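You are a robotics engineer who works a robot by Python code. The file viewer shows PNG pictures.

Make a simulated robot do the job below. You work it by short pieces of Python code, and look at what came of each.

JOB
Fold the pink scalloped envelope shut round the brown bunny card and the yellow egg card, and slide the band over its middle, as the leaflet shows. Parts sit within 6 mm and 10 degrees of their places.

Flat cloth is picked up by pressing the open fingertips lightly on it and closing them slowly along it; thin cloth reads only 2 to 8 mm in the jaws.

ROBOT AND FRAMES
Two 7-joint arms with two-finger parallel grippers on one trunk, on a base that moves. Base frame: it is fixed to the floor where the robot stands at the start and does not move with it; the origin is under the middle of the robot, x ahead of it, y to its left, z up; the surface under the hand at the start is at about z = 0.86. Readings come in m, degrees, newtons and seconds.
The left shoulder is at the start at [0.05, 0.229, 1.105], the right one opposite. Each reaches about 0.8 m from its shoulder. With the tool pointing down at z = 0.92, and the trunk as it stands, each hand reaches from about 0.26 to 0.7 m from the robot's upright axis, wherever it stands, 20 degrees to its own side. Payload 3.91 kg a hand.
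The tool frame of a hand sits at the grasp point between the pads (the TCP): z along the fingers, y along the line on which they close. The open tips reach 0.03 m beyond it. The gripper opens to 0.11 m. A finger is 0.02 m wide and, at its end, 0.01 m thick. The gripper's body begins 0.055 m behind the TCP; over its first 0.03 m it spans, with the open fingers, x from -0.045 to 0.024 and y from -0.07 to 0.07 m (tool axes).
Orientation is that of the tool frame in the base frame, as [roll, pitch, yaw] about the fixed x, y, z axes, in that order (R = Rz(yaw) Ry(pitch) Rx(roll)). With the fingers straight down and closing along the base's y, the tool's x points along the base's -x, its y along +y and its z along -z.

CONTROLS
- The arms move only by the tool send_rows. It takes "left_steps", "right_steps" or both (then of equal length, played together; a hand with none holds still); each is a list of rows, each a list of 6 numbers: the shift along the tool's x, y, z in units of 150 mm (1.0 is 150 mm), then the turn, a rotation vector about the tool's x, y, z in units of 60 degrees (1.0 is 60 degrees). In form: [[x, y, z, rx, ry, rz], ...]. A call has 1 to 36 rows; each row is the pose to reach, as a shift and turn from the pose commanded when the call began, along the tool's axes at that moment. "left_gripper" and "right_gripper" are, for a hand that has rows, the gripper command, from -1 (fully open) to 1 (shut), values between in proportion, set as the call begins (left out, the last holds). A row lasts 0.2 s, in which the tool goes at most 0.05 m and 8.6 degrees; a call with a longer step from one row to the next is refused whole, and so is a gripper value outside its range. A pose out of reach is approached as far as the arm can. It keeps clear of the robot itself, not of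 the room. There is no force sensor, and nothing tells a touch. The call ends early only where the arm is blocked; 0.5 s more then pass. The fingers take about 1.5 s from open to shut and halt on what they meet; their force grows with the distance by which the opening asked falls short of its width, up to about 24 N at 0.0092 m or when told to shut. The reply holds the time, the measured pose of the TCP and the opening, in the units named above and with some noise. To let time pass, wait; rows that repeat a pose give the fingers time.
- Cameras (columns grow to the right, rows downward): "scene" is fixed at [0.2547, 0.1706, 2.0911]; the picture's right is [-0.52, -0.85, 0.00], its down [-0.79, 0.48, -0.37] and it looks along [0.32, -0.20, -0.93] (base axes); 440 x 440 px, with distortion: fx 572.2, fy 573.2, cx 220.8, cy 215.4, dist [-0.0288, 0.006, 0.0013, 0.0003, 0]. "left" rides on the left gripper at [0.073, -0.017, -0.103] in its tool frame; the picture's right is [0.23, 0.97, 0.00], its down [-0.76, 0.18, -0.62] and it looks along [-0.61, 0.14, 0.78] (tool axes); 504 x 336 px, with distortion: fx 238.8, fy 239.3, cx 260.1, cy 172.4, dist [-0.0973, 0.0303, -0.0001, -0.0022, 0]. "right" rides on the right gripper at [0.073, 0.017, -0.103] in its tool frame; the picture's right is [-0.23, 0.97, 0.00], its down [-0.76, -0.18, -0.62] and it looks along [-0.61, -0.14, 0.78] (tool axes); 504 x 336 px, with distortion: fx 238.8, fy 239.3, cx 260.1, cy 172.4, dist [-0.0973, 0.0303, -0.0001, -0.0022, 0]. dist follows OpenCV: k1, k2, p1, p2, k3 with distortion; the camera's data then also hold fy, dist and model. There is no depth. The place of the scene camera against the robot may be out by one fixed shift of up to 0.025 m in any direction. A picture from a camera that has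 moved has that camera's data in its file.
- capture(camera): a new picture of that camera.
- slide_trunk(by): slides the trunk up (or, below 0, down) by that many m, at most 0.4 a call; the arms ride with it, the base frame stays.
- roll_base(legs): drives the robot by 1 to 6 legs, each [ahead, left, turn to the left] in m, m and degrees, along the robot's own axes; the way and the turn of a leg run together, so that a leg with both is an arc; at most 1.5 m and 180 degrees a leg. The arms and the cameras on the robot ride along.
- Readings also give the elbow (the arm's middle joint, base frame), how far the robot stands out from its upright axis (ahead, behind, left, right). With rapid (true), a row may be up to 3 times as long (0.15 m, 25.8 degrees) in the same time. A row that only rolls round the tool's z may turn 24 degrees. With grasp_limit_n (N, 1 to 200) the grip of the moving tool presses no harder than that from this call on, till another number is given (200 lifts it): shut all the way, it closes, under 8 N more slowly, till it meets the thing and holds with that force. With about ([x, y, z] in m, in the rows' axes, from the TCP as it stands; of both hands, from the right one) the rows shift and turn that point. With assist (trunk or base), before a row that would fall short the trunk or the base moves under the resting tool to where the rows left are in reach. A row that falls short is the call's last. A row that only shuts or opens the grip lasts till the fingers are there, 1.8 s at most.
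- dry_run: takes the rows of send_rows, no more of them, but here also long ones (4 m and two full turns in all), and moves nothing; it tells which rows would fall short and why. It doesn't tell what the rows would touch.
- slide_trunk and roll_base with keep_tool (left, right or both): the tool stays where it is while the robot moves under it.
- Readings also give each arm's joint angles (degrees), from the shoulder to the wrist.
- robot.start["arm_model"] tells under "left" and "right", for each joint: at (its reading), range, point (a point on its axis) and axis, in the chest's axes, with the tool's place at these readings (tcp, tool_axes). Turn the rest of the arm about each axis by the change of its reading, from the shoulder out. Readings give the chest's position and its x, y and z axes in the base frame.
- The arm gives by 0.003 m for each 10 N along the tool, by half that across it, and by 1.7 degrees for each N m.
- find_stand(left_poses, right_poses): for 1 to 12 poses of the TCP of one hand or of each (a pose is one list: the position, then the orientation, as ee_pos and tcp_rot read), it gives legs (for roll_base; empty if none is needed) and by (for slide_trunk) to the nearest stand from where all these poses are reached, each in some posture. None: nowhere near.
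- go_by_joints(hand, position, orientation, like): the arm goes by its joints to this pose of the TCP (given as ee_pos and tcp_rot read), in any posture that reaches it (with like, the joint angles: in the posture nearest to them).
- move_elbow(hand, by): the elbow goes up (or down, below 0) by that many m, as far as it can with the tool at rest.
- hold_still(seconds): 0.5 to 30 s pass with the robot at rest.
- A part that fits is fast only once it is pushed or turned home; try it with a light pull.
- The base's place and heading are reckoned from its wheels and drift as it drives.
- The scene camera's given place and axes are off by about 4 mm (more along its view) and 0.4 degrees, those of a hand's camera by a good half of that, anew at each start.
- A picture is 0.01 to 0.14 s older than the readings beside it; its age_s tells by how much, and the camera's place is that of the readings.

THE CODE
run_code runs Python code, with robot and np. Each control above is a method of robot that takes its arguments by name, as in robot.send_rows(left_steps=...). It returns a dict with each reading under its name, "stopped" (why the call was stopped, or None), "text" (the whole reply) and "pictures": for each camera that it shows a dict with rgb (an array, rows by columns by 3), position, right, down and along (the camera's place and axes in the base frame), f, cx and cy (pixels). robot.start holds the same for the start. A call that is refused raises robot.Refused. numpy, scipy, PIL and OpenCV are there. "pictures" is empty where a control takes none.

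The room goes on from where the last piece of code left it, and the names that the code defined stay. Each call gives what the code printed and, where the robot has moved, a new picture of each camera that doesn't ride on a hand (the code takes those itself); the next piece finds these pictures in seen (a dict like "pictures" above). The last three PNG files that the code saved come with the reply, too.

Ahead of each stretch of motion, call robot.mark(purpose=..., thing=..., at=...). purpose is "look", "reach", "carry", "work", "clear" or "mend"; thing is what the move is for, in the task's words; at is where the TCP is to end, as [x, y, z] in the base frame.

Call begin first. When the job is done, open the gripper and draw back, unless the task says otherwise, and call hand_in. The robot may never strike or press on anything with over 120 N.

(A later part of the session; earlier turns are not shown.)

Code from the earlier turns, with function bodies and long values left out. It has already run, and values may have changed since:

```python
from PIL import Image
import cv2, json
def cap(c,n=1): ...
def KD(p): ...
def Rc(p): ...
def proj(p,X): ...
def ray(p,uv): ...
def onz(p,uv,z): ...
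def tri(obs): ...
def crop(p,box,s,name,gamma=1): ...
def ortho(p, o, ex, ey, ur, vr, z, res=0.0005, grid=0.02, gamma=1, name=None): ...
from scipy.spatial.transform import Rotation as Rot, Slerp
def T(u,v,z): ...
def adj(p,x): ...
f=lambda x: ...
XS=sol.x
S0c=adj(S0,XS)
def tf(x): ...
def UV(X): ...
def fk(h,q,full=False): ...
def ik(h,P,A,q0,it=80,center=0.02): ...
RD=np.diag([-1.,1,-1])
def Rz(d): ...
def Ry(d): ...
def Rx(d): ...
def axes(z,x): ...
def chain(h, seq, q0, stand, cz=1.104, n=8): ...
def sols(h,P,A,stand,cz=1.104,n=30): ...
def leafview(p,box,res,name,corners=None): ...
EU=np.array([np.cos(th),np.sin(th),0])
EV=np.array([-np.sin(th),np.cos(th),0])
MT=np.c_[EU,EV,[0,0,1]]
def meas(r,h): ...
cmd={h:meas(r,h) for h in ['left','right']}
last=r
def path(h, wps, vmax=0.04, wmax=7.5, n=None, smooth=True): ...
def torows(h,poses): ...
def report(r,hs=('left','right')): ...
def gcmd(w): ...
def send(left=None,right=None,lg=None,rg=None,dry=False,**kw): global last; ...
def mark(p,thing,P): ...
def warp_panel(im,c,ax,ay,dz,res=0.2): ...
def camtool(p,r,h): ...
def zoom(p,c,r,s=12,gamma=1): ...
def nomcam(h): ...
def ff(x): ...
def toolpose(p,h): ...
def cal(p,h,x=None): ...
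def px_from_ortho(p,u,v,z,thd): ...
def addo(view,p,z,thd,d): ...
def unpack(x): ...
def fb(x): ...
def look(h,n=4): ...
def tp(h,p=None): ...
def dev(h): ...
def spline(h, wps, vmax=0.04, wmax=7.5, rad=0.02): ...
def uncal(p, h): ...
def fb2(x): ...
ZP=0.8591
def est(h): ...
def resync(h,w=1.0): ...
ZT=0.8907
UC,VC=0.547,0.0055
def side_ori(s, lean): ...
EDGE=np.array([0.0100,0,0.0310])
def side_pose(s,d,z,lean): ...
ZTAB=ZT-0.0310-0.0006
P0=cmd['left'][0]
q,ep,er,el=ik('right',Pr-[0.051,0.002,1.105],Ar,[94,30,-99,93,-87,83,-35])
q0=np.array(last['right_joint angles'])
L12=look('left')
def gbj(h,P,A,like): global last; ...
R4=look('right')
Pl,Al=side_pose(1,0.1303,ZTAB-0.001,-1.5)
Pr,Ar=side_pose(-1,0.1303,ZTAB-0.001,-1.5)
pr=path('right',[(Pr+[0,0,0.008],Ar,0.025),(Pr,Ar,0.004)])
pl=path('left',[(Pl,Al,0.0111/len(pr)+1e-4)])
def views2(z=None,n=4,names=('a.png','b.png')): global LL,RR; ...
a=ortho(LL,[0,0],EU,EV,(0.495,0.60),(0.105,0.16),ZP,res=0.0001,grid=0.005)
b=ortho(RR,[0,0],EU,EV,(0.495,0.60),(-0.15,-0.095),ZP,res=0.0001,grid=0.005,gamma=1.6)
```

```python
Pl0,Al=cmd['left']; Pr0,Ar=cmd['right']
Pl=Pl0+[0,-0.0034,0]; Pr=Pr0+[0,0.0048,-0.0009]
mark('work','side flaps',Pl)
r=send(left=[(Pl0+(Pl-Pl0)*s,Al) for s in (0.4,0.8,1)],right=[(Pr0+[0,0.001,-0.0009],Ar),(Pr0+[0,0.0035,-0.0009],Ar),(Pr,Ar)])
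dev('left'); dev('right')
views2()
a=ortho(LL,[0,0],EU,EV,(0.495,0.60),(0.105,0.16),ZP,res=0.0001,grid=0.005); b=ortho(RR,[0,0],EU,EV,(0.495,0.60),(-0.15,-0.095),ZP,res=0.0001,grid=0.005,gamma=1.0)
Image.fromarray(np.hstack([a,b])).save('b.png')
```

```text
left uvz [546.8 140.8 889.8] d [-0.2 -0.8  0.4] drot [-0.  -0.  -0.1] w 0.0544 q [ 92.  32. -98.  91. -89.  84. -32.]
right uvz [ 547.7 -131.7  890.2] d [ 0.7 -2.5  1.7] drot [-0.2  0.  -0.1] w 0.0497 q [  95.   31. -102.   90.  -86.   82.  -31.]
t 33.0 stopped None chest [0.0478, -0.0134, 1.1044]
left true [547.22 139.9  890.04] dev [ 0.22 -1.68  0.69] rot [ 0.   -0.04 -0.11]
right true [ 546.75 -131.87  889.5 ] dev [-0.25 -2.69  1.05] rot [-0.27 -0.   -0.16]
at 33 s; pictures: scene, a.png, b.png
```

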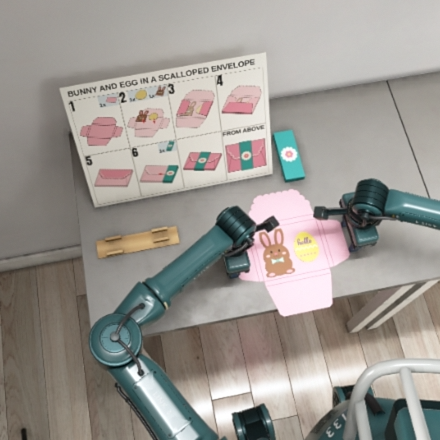

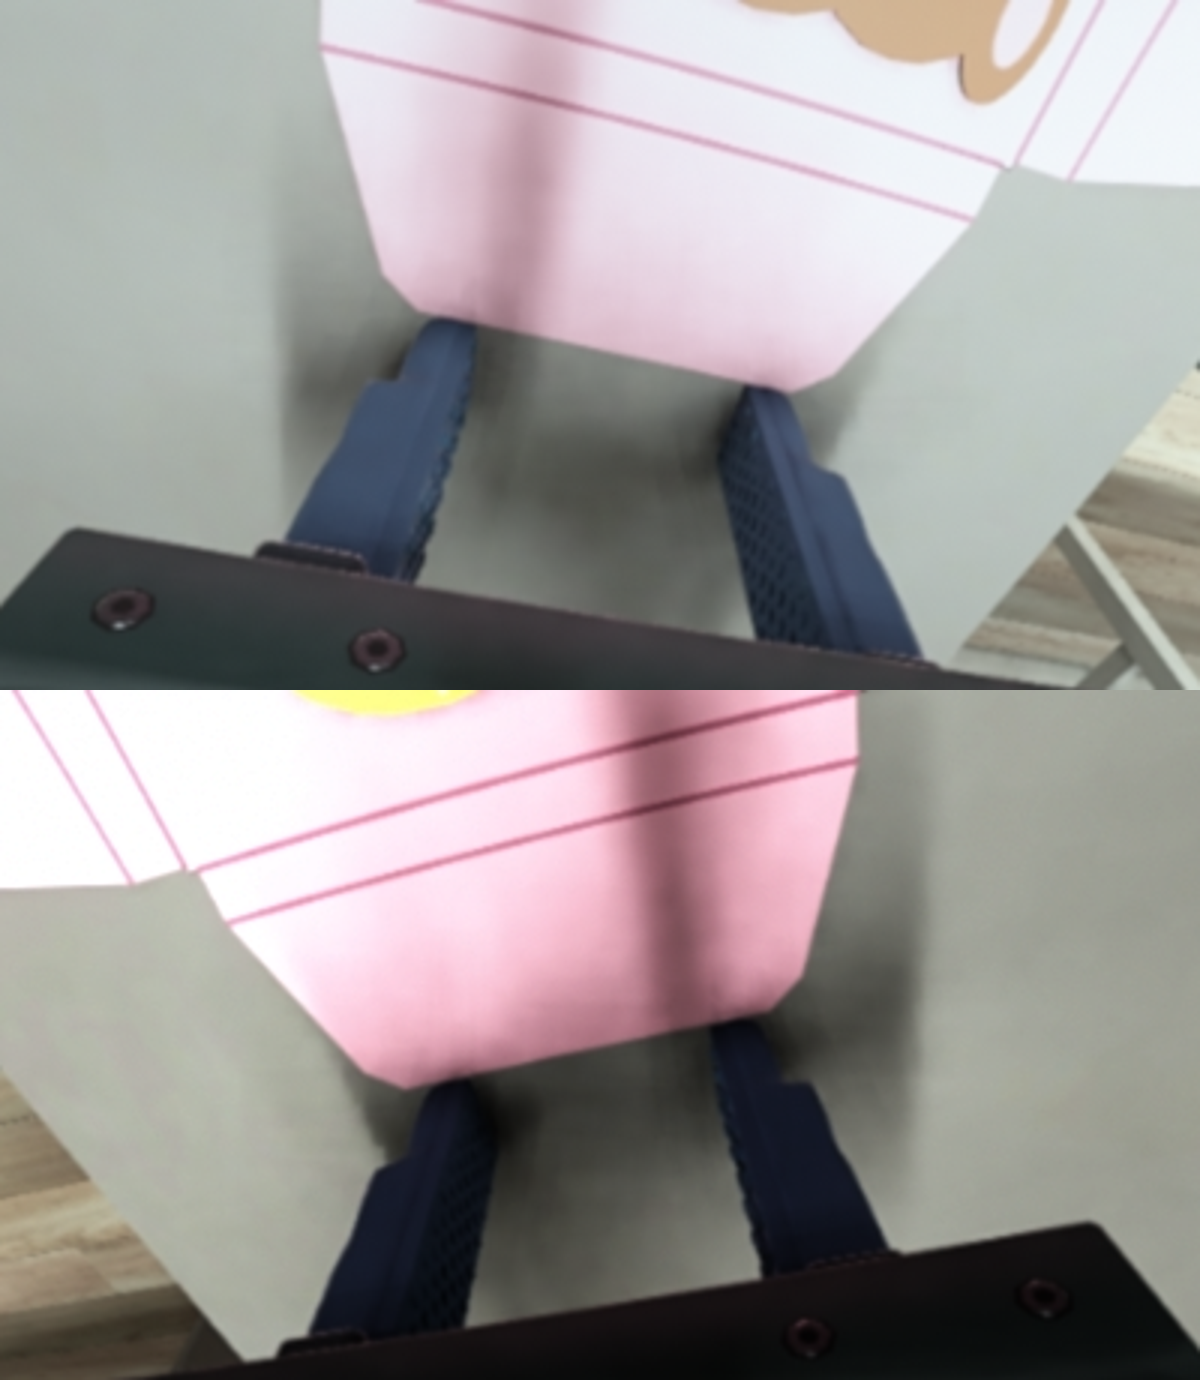

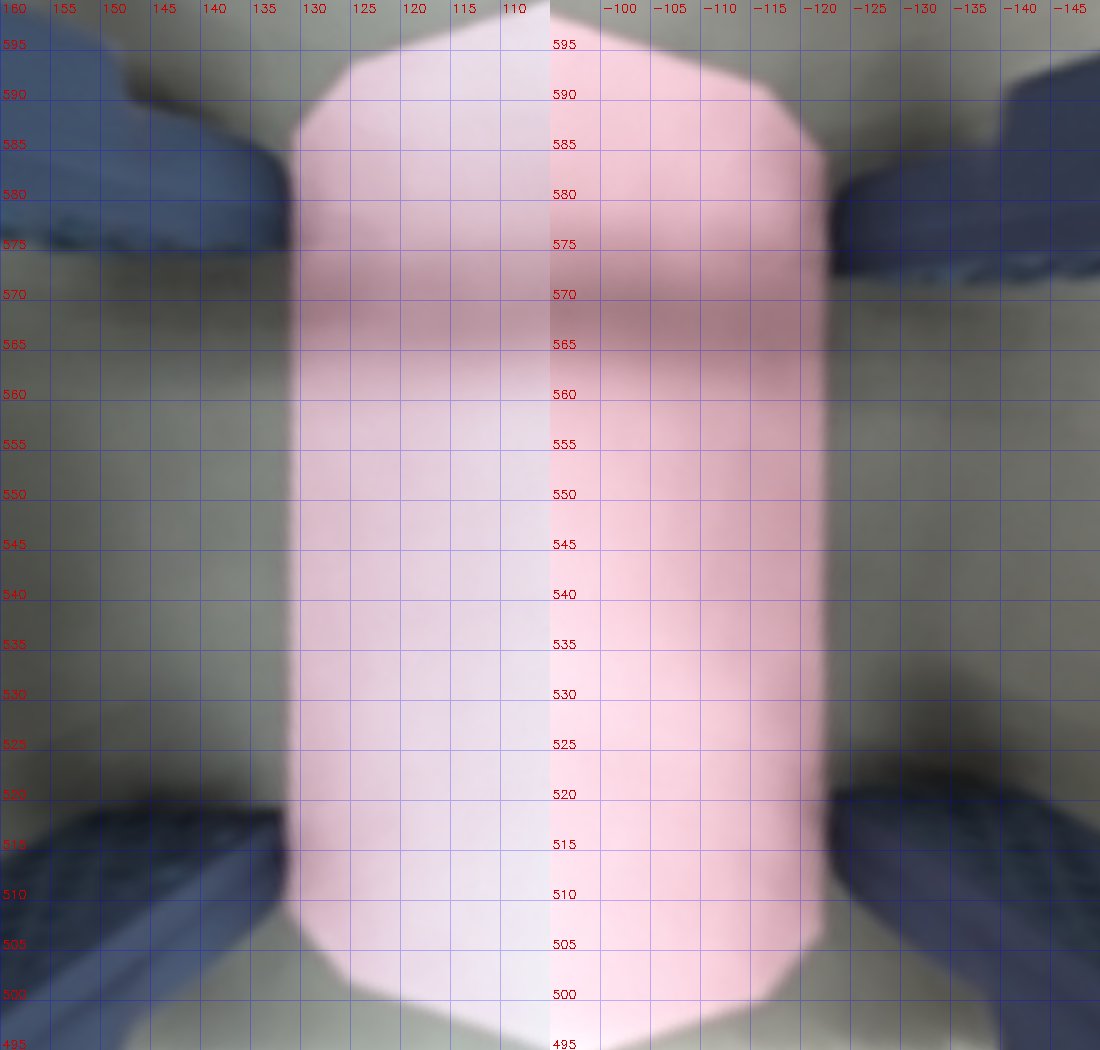

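```python
E0={h:cmd[h][0]+cmd[h][1]@EDGE for h in cmd}
E0['left']=E0['left']+[0,0,0.0005]; E0['right']=E0['right']+[0,0,0.0014]
SG={'left':1,'right':-1}
def sp(h,din,hz,lean):
    A=side_ori(SG[h],lean); return E0[h]+[0,-SG[h]*din,hz]-A@EDGE,A
seq=[(0.0425-np.sqrt(0.0425**2-hz**2),hz,ln) for hz,ln in [(0.0005,-1.5),(0.002,-1.5),(0.005,-0.5),(0.009,1.5),(0.012,3.5),(0.015,6)]]
r=send(left=[sp('left',*x) for x in seq],right=[sp('right',*x) for x in seq])
dev('left'); dev('right')
views2()
SS=adj(cap('scene',4),XS); crop(SS,(210,170,390,330),6,'b.png')
```

```text
left uvz [547.  141.9 903.1] d [ 0.  -1.  -0.3] drot [ 0.2  -0.3  -0.07] w 0.0502 q [ 92.  36. -94.  92. -86.  82. -34.]
right uvz [ 549.7 -130.8  903.5] d [ 2.7 -0.3  0.1] drot [0.3 0.  0.1] w 0.0498 q [ 94.  36. -98.  92. -83.  79. -34.]
t 34.8 stopped None chest [0.0482, -0.0132, 1.1044]
left true [548.06 141.3  904.12] dev [ 1.06 -1.55  0.74] rot [ 0.15 -0.26 -0.08]
right true [ 546.51 -130.95  903.25] dev [-0.49 -0.5  -0.13] rot [ 0.33 -0.09 -0.13]
at 35 s; pictures: scene, a.png, b.png
```

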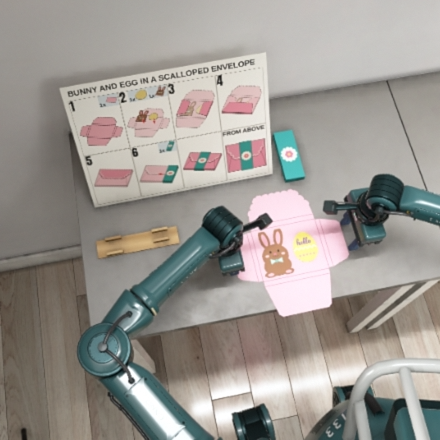

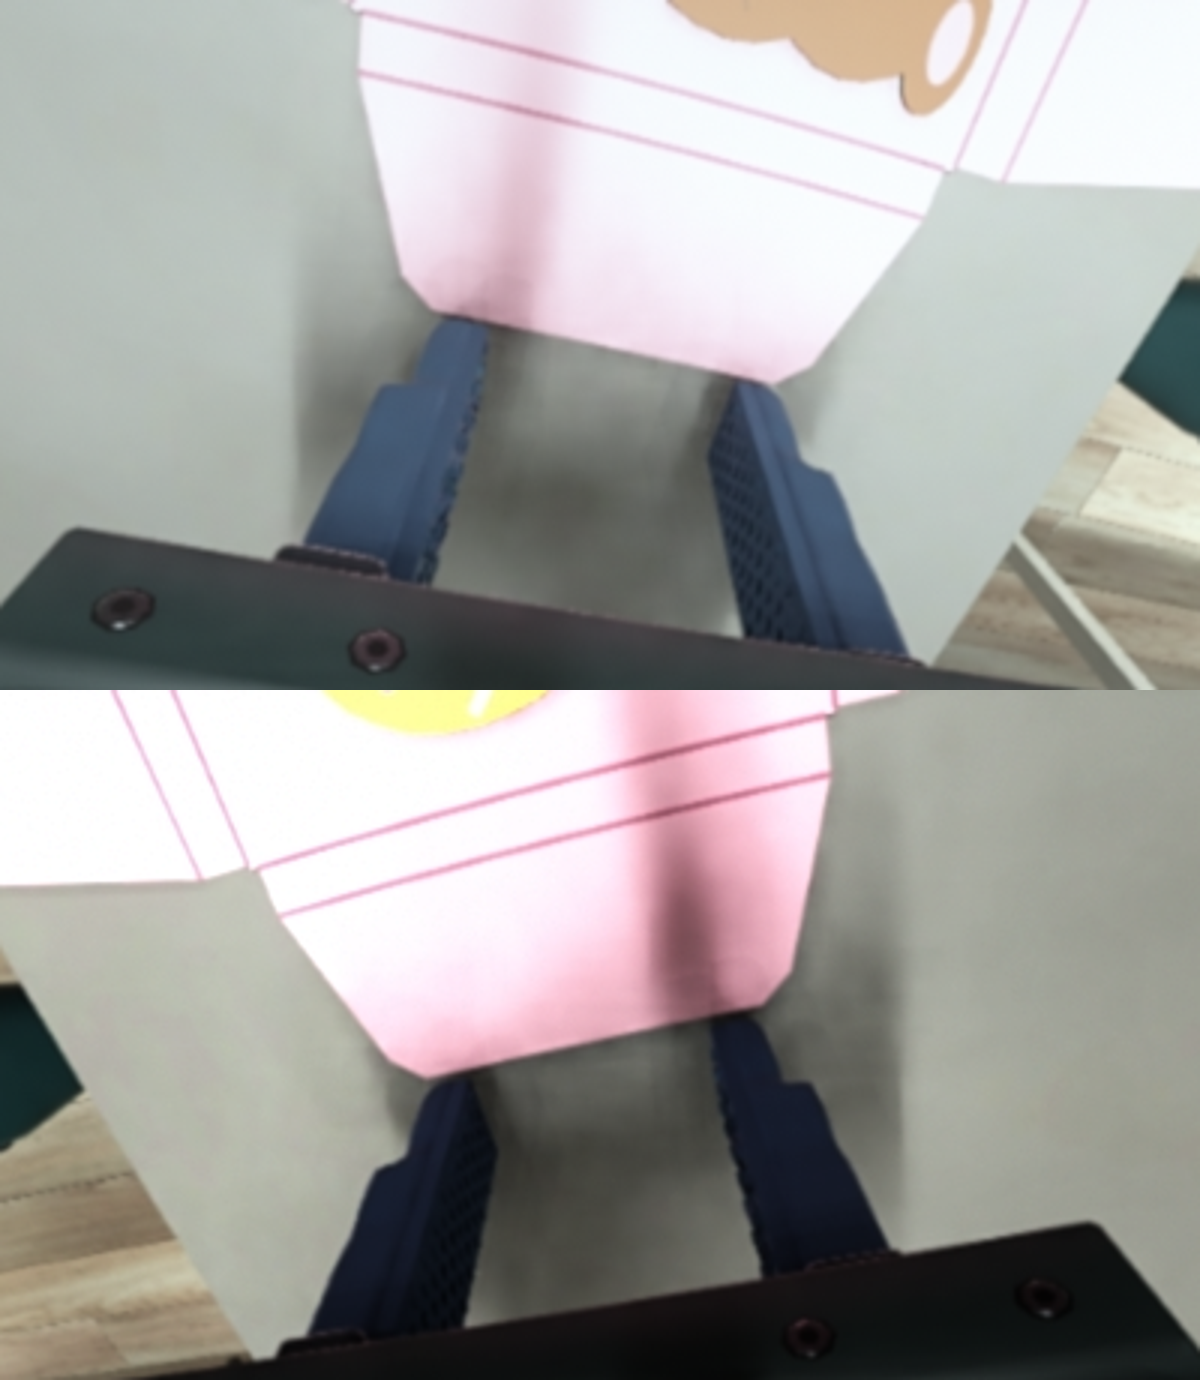

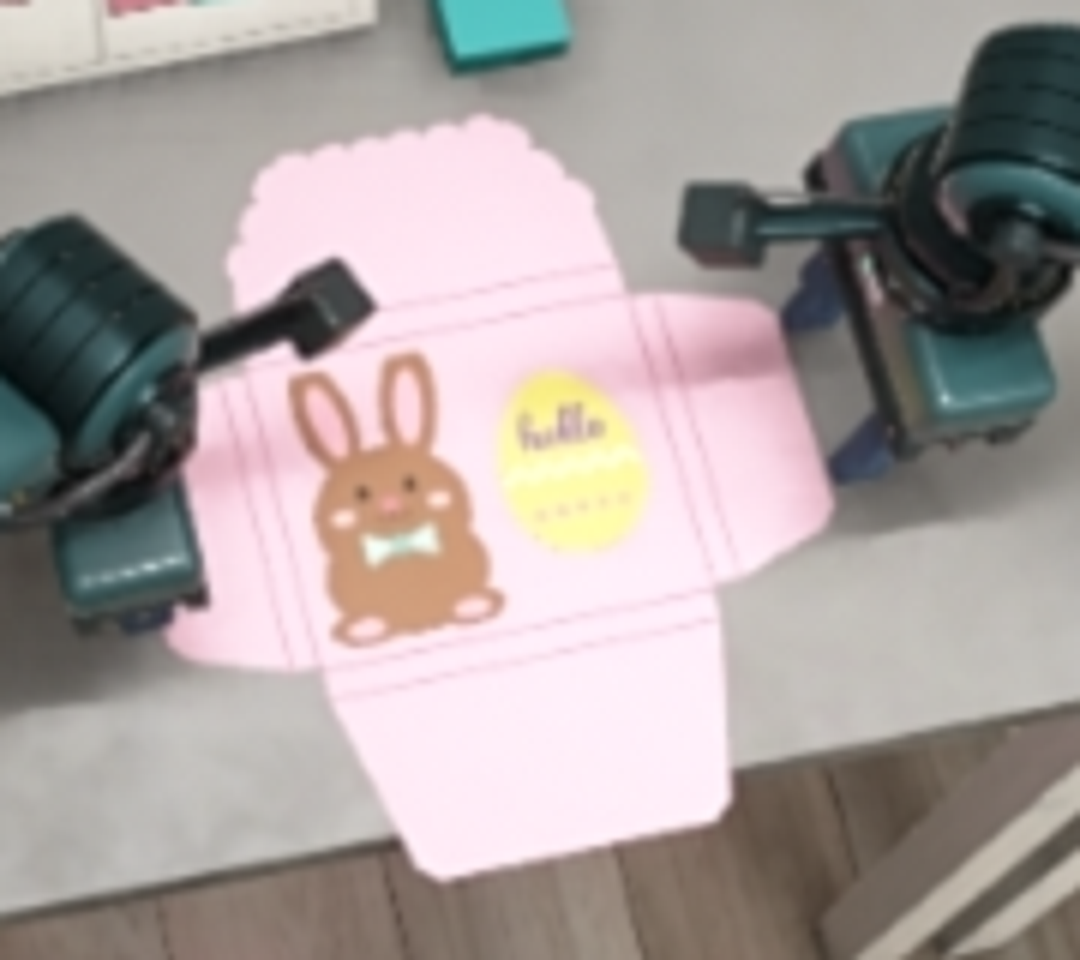

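```python
def px3(p,x0=60,y0=0,s=3): return (np.array(p)+0.5)/s-0.5+[x0,y0]
def edge_h(cam,a,b,width):
    zs=np.linspace(0.84,0.96,1201); w=np.array([np.linalg.norm(np.diff(onz(cam,[a,b],z),axis=0)) for z in zs]); z=zs[np.argmin(abs(w-width))]
    return (UV(onz(cam,[a,b],z))*1e3).round(1)
for nm,cam,a,b,w in [('Ltip',LL,(433,310),(772,384),0.078),('Louter',LL,(358,72),(922,217),0.1163),('Linner',LL,(361,12),(943,170),0.1163),('Rtip',RR,(428,388),(763,315),0.078),('Router',RR,(280,225),(830,84),0.1163),('Rinner',RR,(260,178),(826,24),0.1163)]:
    print(nm,edge_h(cam,px3(a),px3(b),w).tolist())
```

```text
Ltip [[586.9, 132.7, 859.0], [508.9, 133.0, 859.0]]
Louter [[606.1, 90.3, 858.0], [489.8, 90.4, 858.0]]
Linner [[606.0, 80.3, 858.6], [489.7, 80.7, 858.6]]
Rtip [[507.1, -120.6, 859.9], [585.1, -120.7, 859.9]]
Router [[487.8, -78.5, 857.6], [604.1, -78.7, 857.6]]
Rinner [[487.9, -68.8, 857.9], [604.2, -68.5, 857.9]]
at 35 s; pictures: none, as the robot has not moved
```

```python
def shift(pa,pb,box):
    x0,y0,x1,y1=box
    a=cv2.cvtColor(pa['rgb'][y0:y1,x0:x1],cv2.COLOR_RGB2GRAY).astype(np.float32); b=cv2.cvtColor(pb['rgb'][y0:y1,x0:x1],cv2.COLOR_RGB2GRAY).astype(np.float32)
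    W=np.eye(2,3,dtype=np.float32); cc,W=cv2.findTransformECC(a,b,W,cv2.MOTION_TRANSLATION,(3,200,1e-6),None,3)
    c=np.array([(x0+x1)/2,(y0+y1)/2]); d=UV(onz(pa,[c+W[:,2]],ZP)-onz(pa,[c],ZP))[0]
    return (d*1e3).round(2),round(cc,3)
for box in [(272,296,296,320),(316,292,338,314),(280,184,312,206),(245,188,275,210),(270,125,308,185)]:
    print(box,shift(S0c,SS,box))
```

```text
(272, 296, 296, 320) (array([0.19, 1.02, 0.  ]), 0.952)
(316, 292, 338, 314) (array([0.48, 0.17, 0.  ]), 0.982)
(280, 184, 312, 206) (array([1.02, 1.09, 0.  ]), 0.996)
(245, 188, 275, 210) (array([1.43, 1.2 , 0.  ]), 0.915)
(270, 125, 308, 185) (array([ 0.02, -0.12,  0.  ]), 0.997)
at 35 s; pictures: none, as the robot has not moved
```

```python
mark('mend','side flaps',sp('left',-0.0005,0,-1.5)[0])
sl=[(-0.003,0.008,2),(-0.005,0.002,-1.5),(-0.005,-0.0008,-1.5),(-0.003,-0.0008,-1.5),(-0.0015,-0.0008,-1.5),(-0.0005,-0.0008,-1.5)]
sr=[(-0.001,0.008,2),(-0.0025,0.002,-1.5),(-0.0025,-0.0008,-1.5),(-0.0005,-0.0008,-1.5),(0.001,-0.0008,-1.5),(0.002,-0.0008,-1.5)]
r=send(left=[sp('left',*x) for x in sl],right=[sp('right',*x) for x in sr])
dev('left'); dev('right')
views2()
a=ortho(LL,[0,0],EU,EV,(0.495,0.60),(0.105,0.16),ZP,res=0.0001,grid=0.005); b=ortho(RR,[0,0],EU,EV,(0.495,0.60),(-0.15,-0.095),ZP,res=0.0001,grid=0.005,gamma=1.0)
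Image.fromarray(np.hstack([a,b])).save('b.png')
SS2=adj(cap('scene',4),XS)
for box in [(272,296,296,320),(316,292,338,314),(280,184,312,206),(245,188,275,210)]: print(shift(SS,SS2,box))
```

```text
left uvz [547.3 141.5 889.6] d [ 0.3 -0.5  0.5] drot [ 0.1 -0.1 -0.2] w 0.0502 q [ 92.  32. -98.  91. -89.  85. -32.]
right uvz [ 548.2 -131.2  890.7] d [ 1.2 -4.   1.6] drot [0.  0.  0.2] w 0.0498 q [  95.   31. -101.   90.  -87.   82.  -31.]
t 36.4 stopped None chest [0.0477, -0.0132, 1.1044]
left true [546.49 141.33 891.46] dev [-0.51 -0.76  2.41] rot [ 0.05 -0.18 -0.2 ]
right true [ 547.16 -129.17  890.05] dev [ 0.16 -1.99  0.99] rot [-0.07  0.02  0.02]
(array([-0.04, -0.2 ,  0.  ]), 0.997)
(array([-0.04, -0.24,  0.  ]), 0.999)
(array([ 0.94, -0.6 ,  0.  ]), 0.96)
(array([-0.21,  0.08,  0.  ]), 0.957)
at 36 s; pictures: scene, a.png, b.png
```

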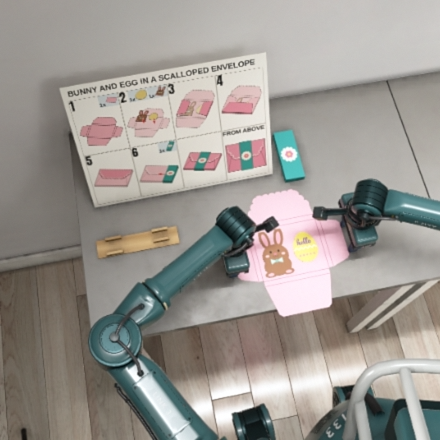

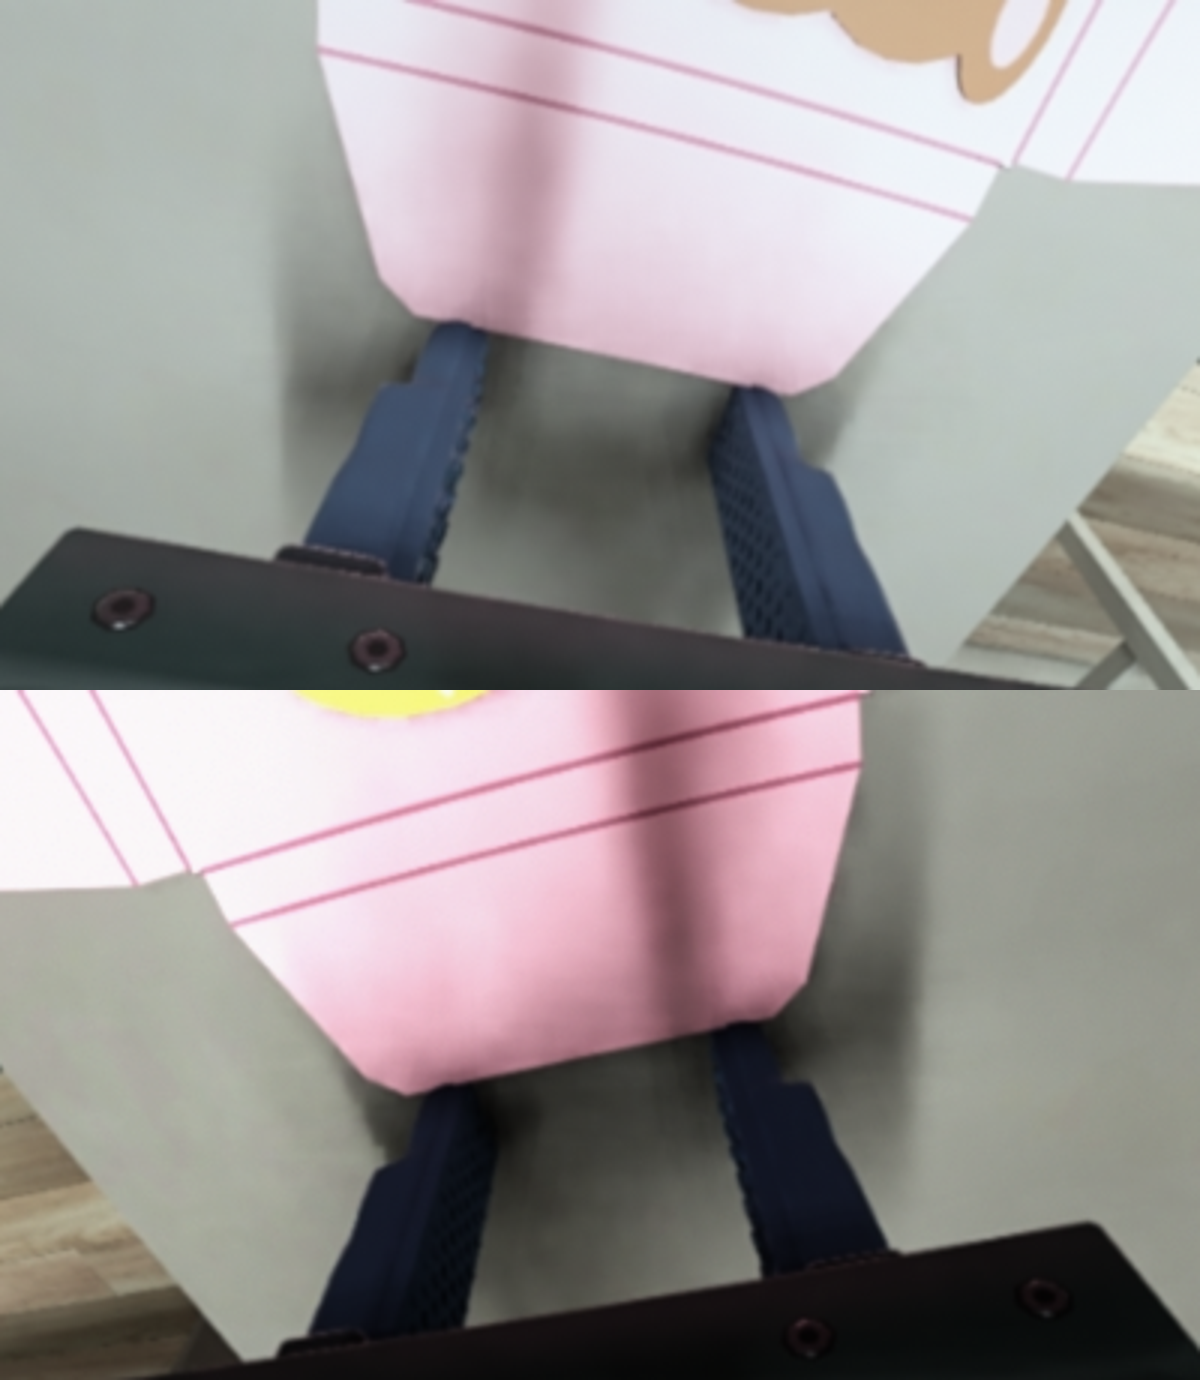

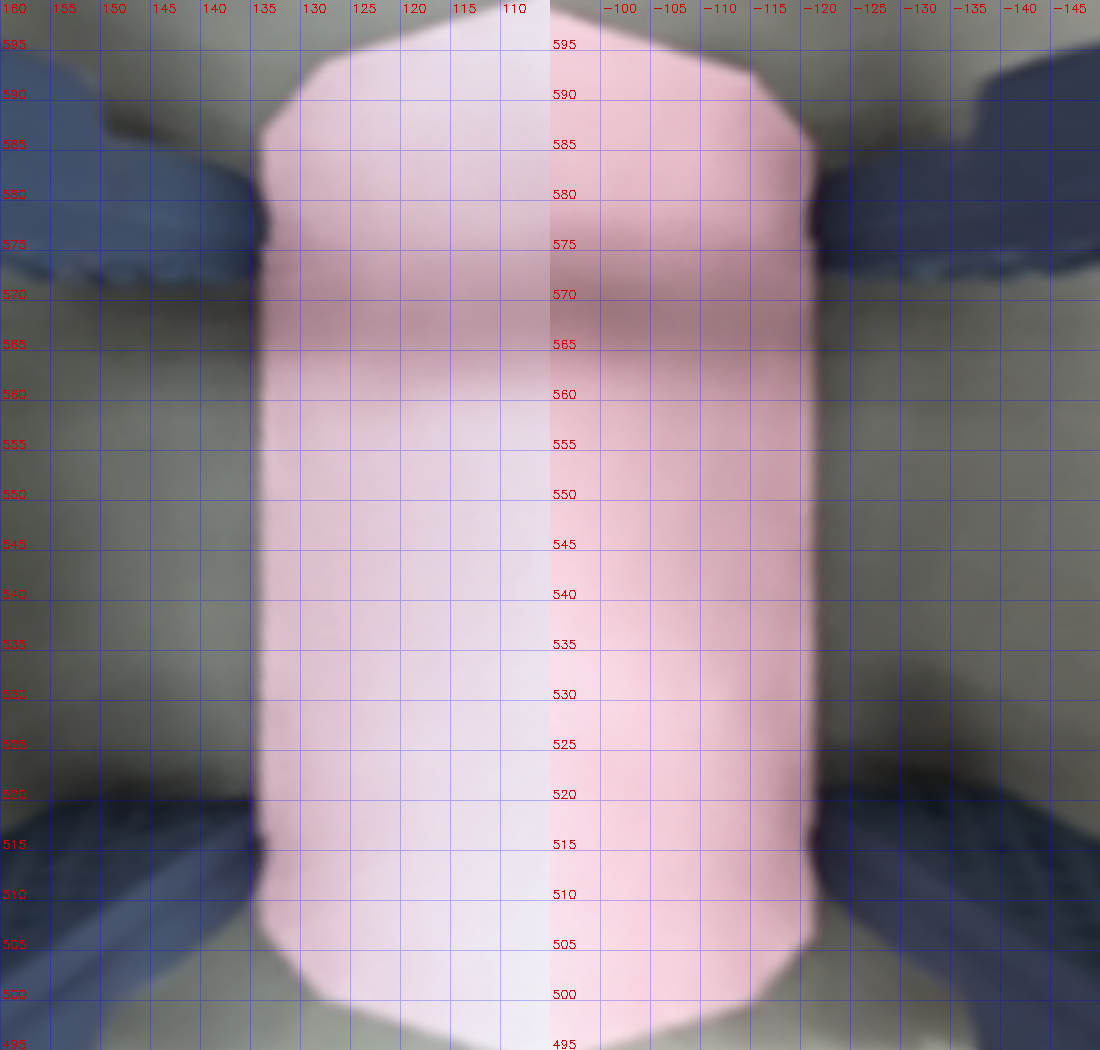

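```python
E0['left']=E0['left']+[0,0.0005,0]; E0['right']=E0['right']+[0,0.0015,0]
mark('work','side flaps',sp('left',0.0027,0.015,6)[0])
seq=[(0.0425-np.sqrt(0.0425**2-hz**2)+ex,hz,ln) for hz,ln,ex in [(0.0003,-1.5,0),(0.0015,-1.5,0.0002),(0.004,-1,0.0003),(0.008,1,0.0003),(0.012,3.5,0.0003),(0.015,6,0.0003)]]
r=send(left=[sp('left',*x) for x in seq],right=[sp('right',*x) for x in seq])
dev('left'); dev('right')
views2()
SS=adj(cap('scene',4),XS); crop(SS,(210,170,390,330),6,'b.png')
```

```text
left uvz [545.4 143.1 904.6] d [-1.6  0.1  1.2] drot [ 0.    0.1  -0.01] w 0.0502 q [ 92.  36. -94.  92. -86.  82. -34.]
right uvz [ 547.7 -131.1  903.5] d [ 0.7 -2.5  0.1] drot [-0.1  -0.2  -0.12] w 0.0501 q [ 94.  35. -98.  92. -84.  79. -34.]
t 38.0 stopped None chest [0.0481, -0.0133, 1.1044]
left true [545.5  142.44 904.7 ] dev [-1.5  -0.61  1.32] rot [0.05 0.05 0.03]
right true [ 546.53 -129.84  903.95] dev [-0.47 -1.19  0.57] rot [-0.04 -0.1  -0.02]
at 38 s; pictures: scene, a.png, b.png
```

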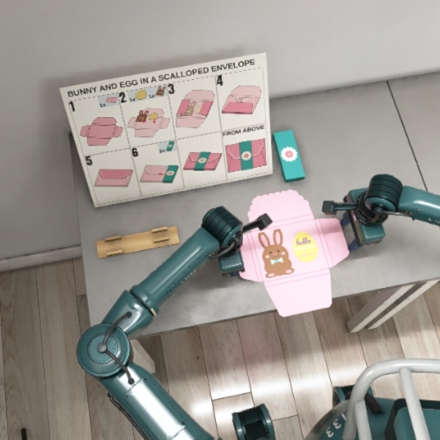

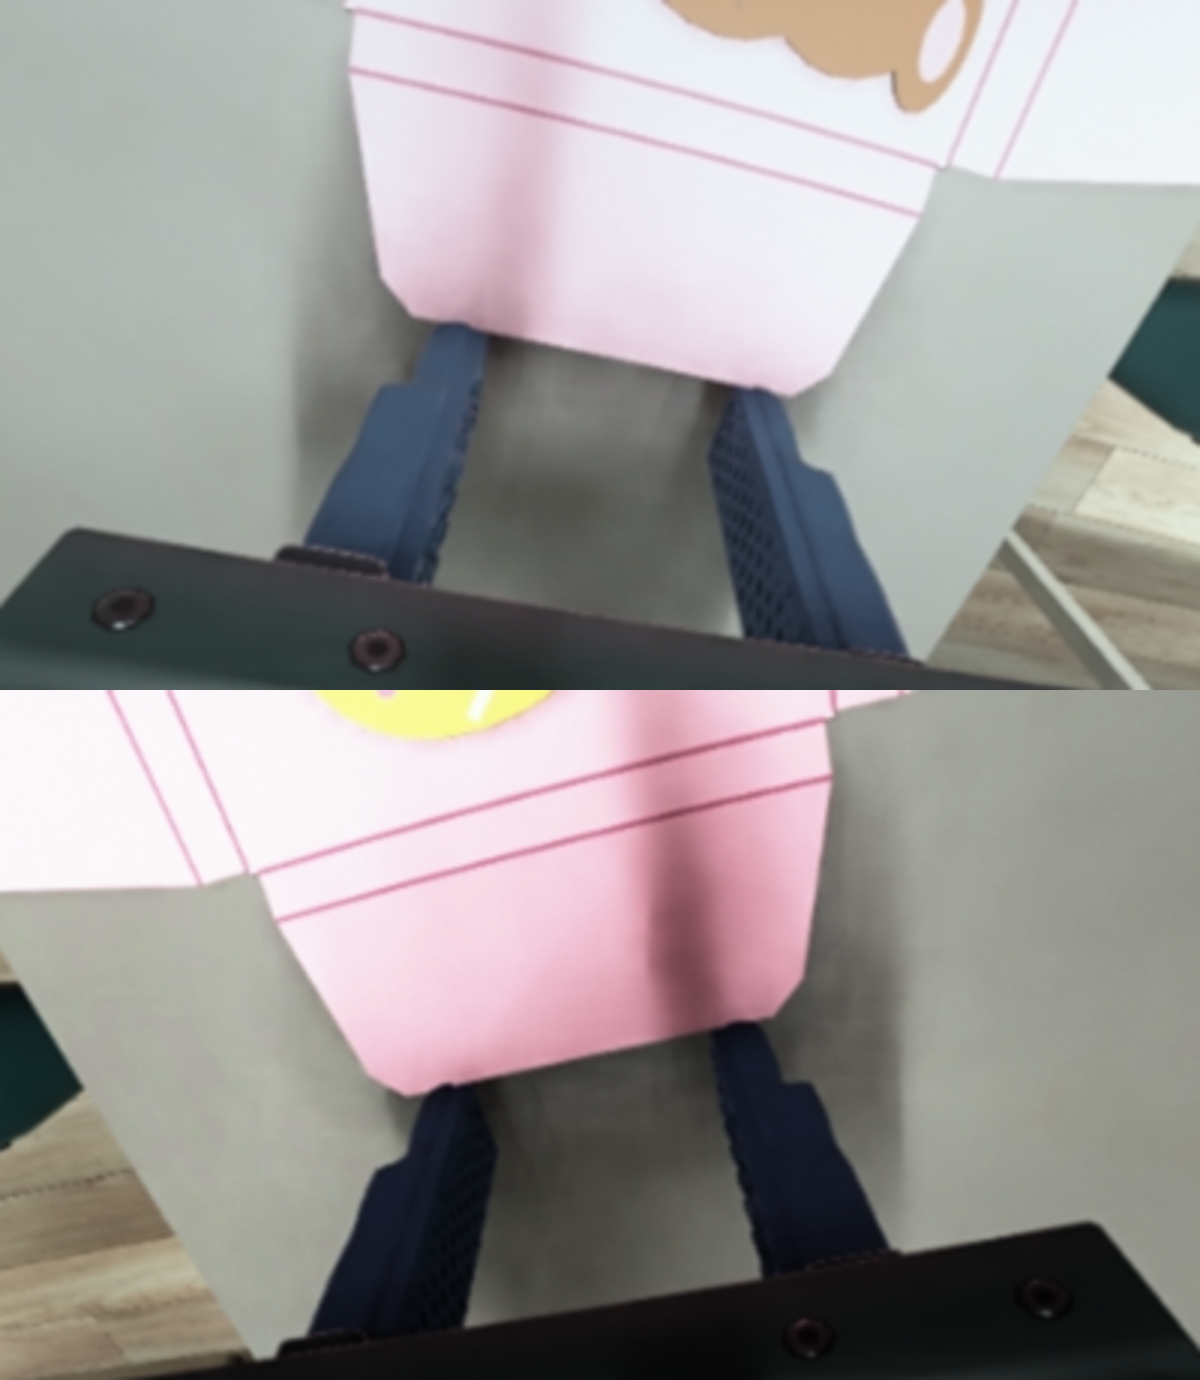

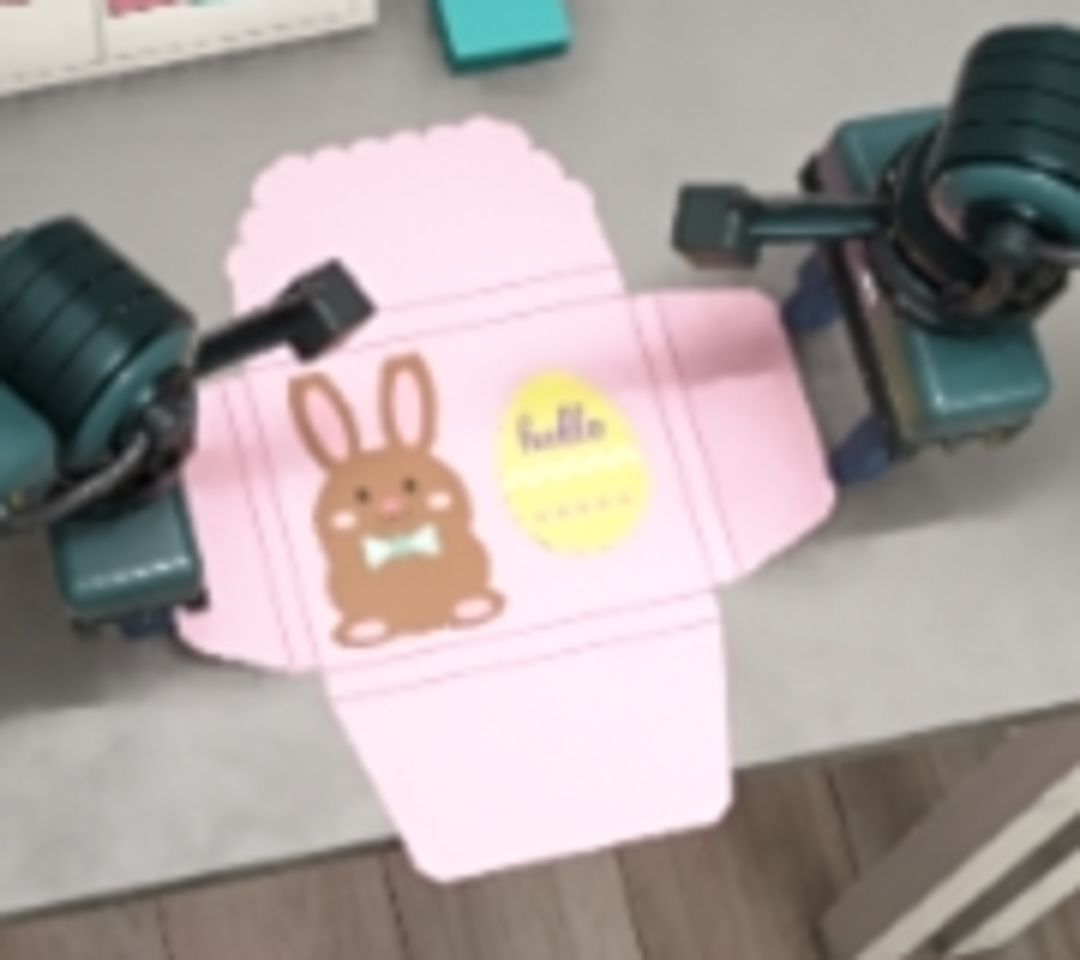

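```python
for nm,cam,a,b,w in [('Ltip',LL,(412,316),(794,398),0.078),('Louter',LL,(349,70),(920,215),0.1163),('Linner',LL,(354,9),(936,166),0.1163),('Rtip',RR,(407,407),(772,326),0.078),('Router',RR,(277,231),(831,86),0.1163),('Rinner',RR,(259,183),(826,28),0.1163)]:
    print(nm,edge_h(cam,px3(a),px3(b),w).tolist())
for h in cmd:
    P,A=tp(h); print(h,(P+A@EDGE)*1e3,E0[h]*1e3)
```

```text
Ltip [[585.3, 129.6, 878.2], [507.3, 129.8, 878.2]]
Louter [[604.5, 91.3, 860.2], [488.3, 91.0, 860.2]]
Linner [[604.7, 81.3, 858.7], [488.4, 81.3, 858.7]]
Rtip [[506.6, -117.9, 875.4], [584.7, -117.4, 875.4]]
Router [[487.4, -78.7, 859.8], [603.7, -78.1, 859.8]]
Rinner [[487.6, -68.9, 859.0], [603.9, -68.2, 859.0]]
left [545.48488179 129.27727115 874.90721974] [547.  132.9 858.6]
right [ 546.58467482 -116.6772697   874.15649599] [ 547.  -118.5  858.6]
at 38 s; pictures: none, as the robot has not moved
```

```python
VE=0.0063; Z0=0.8588
def se(h,d,z,lean):
    A=side_ori(SG[h],lean); return np.array([UC,VE+SG[h]*d/1e3,Z0+z/1e3])-A@EDGE+OFF[h],A
OFF={'left':np.array([0,0.0005,-0.0005]),'right':np.array([0,0.001,0])}
for h in cmd: print(h,(cmd[h][0]+cmd[h][1]@EDGE-OFF[h]-[UC,VE,Z0])*1e3)
seq=[(120.8,20,13),(118,24.5,20),(114,27.5,27),(107,27,30),(99,26,30),(91,25,30)]
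pl=[se('left',*x) for x in seq]; pr=[se('right',*x) for x in seq]
mark('work','side flaps',pl[-1][0])
r=send(left=pl,right=pr)
dev('left'); dev('right')
views2()
SS=adj(cap('scene',4),XS); crop(SS,(210,170,390,330),6,'b.png')
```

```text
left [  0.        123.0649343  15.3      ]
right [   0.        -122.7649343   14.8      ]
left uvz [546.  121.7 905.5] d [-1.  -0.3  0.4] drot [ 0.3  -0.09 -0.05] w 0.0502 q [ 83.  43. -86.  93. -75.  67. -45.]
right uvz [ 549.2 -108.9  905.3] d [ 2.2 -1.1 -0.3] drot [ 0.2  0.  -0. ] w 0.0501 q [ 85.  43. -89.  93. -73.  65. -45.]
t 39.7 stopped None chest [0.0479, -0.0149, 1.1065]
left true [547.42 119.92 906.48] dev [ 0.42 -2.04  1.33] rot [ 0.36 -0.12  0.07]
right true [ 546.55 -107.86  904.9 ] dev [-0.45 -0.   -0.75] rot [ 0.1  -0.08 -0.1 ]
at 40 s; pictures: scene, a.png, b.png
```

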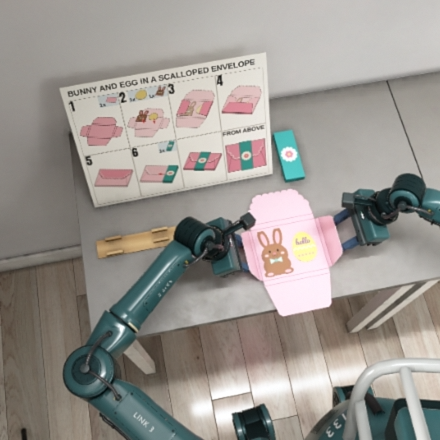

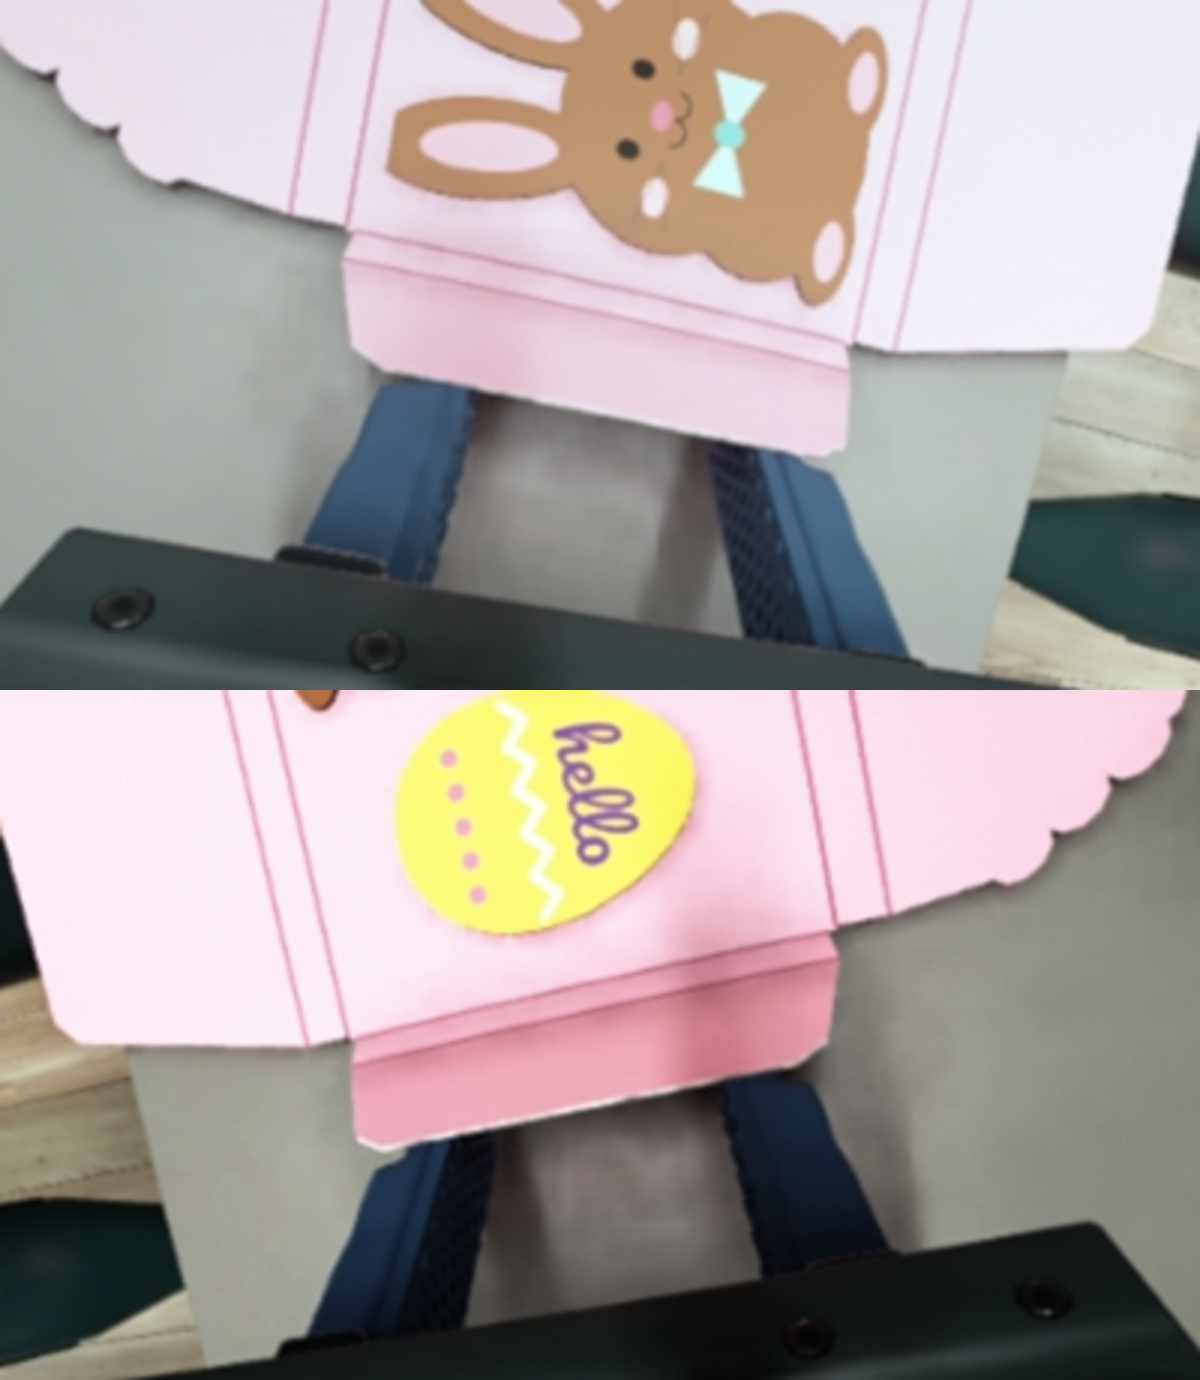

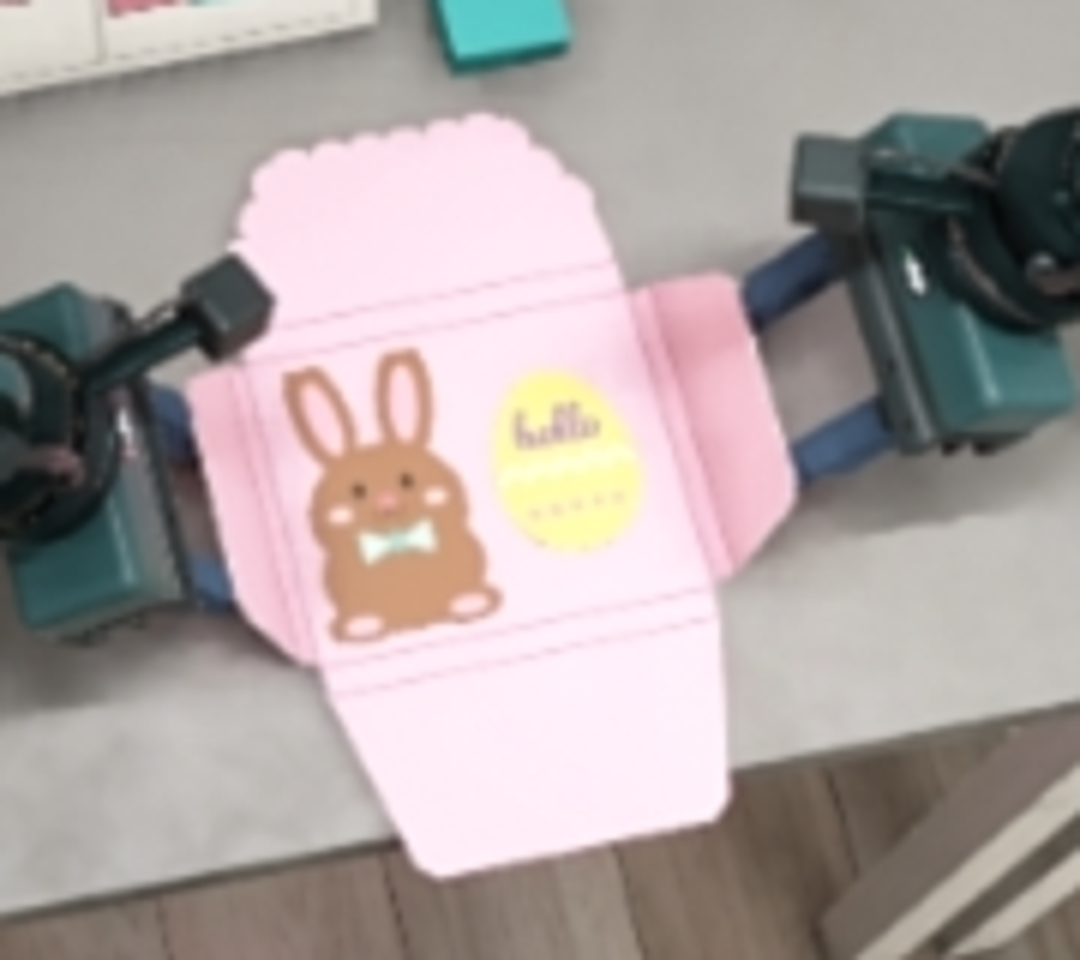

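```python
def prof(items):
    out={}
    for nm,cam,a,b,w in items:
        e=edge_h(cam,px3(a),px3(b),w); out[nm]=e.mean(0); print(nm,e.tolist())
    return out
o=prof([('Ltip',LL,(385,371),(826,457),0.078),('Louter',LL,(342,259),(850,370),0.1163),('Linner',LL,(353,232),(848,344),0.1163),('Rtip',RR,(383,460),(795,377),0.078),('Router',RR,(352,376),(839,265),0.1163),('Rinner',RR,(356,349),(830,239),0.1163)])
for s in 'LR':
    a=o[s+'outer']-o[s+'inner']; b=o[s+'tip']-o[s+'outer']; sg=1 if s=='L' else -1
    print(s,np.degrees(np.arctan2(a[2],sg*a[1])),np.hypot(a[1],a[2]),np.degrees(np.arctan2(b[2],sg*b[1])),np.hypot(b[1],b[2]))
```

```text
Ltip [[586.8, 108.8, 907.9], [508.8, 108.2, 907.9]]
Louter [[606.6, 87.3, 869.3], [490.4, 87.0, 869.3]]
Linner [[606.5, 80.5, 864.6], [490.2, 80.5, 864.6]]
Rtip [[506.7, -95.4, 902.0], [584.6, -95.7, 902.0]]
Router [[487.7, -73.8, 865.7], [604.0, -73.2, 865.7]]
Rinner [[488.0, -66.9, 860.5], [604.3, -66.4, 860.5]]
L 35.25140575831423 8.143248737451131 61.05263217906742 44.11102469904776
R 37.203008889765655 8.600145347608981 58.72391342074381 42.472255650012244
at 40 s; pictures: none, as the robot has not moved
```

```python
seq=[(85,24,30),(79,23.5,30),(73,23.5,30),(67,23.5,30),(62,23.5,30)]
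pl=[se('left',*x) for x in seq]; pr=[se('right',*x) for x in seq]
mark('work','side flaps',pl[-1][0])
r=send(left=pl,right=pr)
dev('left'); dev('right')
views2()
SS=adj(cap('scene',4),XS); crop(SS,(210,170,390,330),6,'b.png')
```

```text
left uvz [547.6 103.6 903.3] d [ 0.6 10.7 -0.3] drot [ 1.    0.26 -0.05] w 0.0502 q [ 83.  40. -87.  92. -76.  66. -42.]
right uvz [548.3 -88.7 902.1] d [ 1.3 -9.8 -2. ] drot [-0.9   0.09 -0.25] w 0.0501 q [ 86.  40. -91.  92. -75.  64. -42.]
t 41.2 stopped None chest [0.0487, -0.0131, 1.1072]
left true [547.8  102.45 903.88] dev [0.8  9.49 0.24] rot [1.   0.07 0.01]
right true [547.33 -88.68 902.69] dev [ 0.33 -9.82 -1.46] rot [-1.05  0.06 -0.2 ]
at 41 s; pictures: scene, a.png, b.png
```

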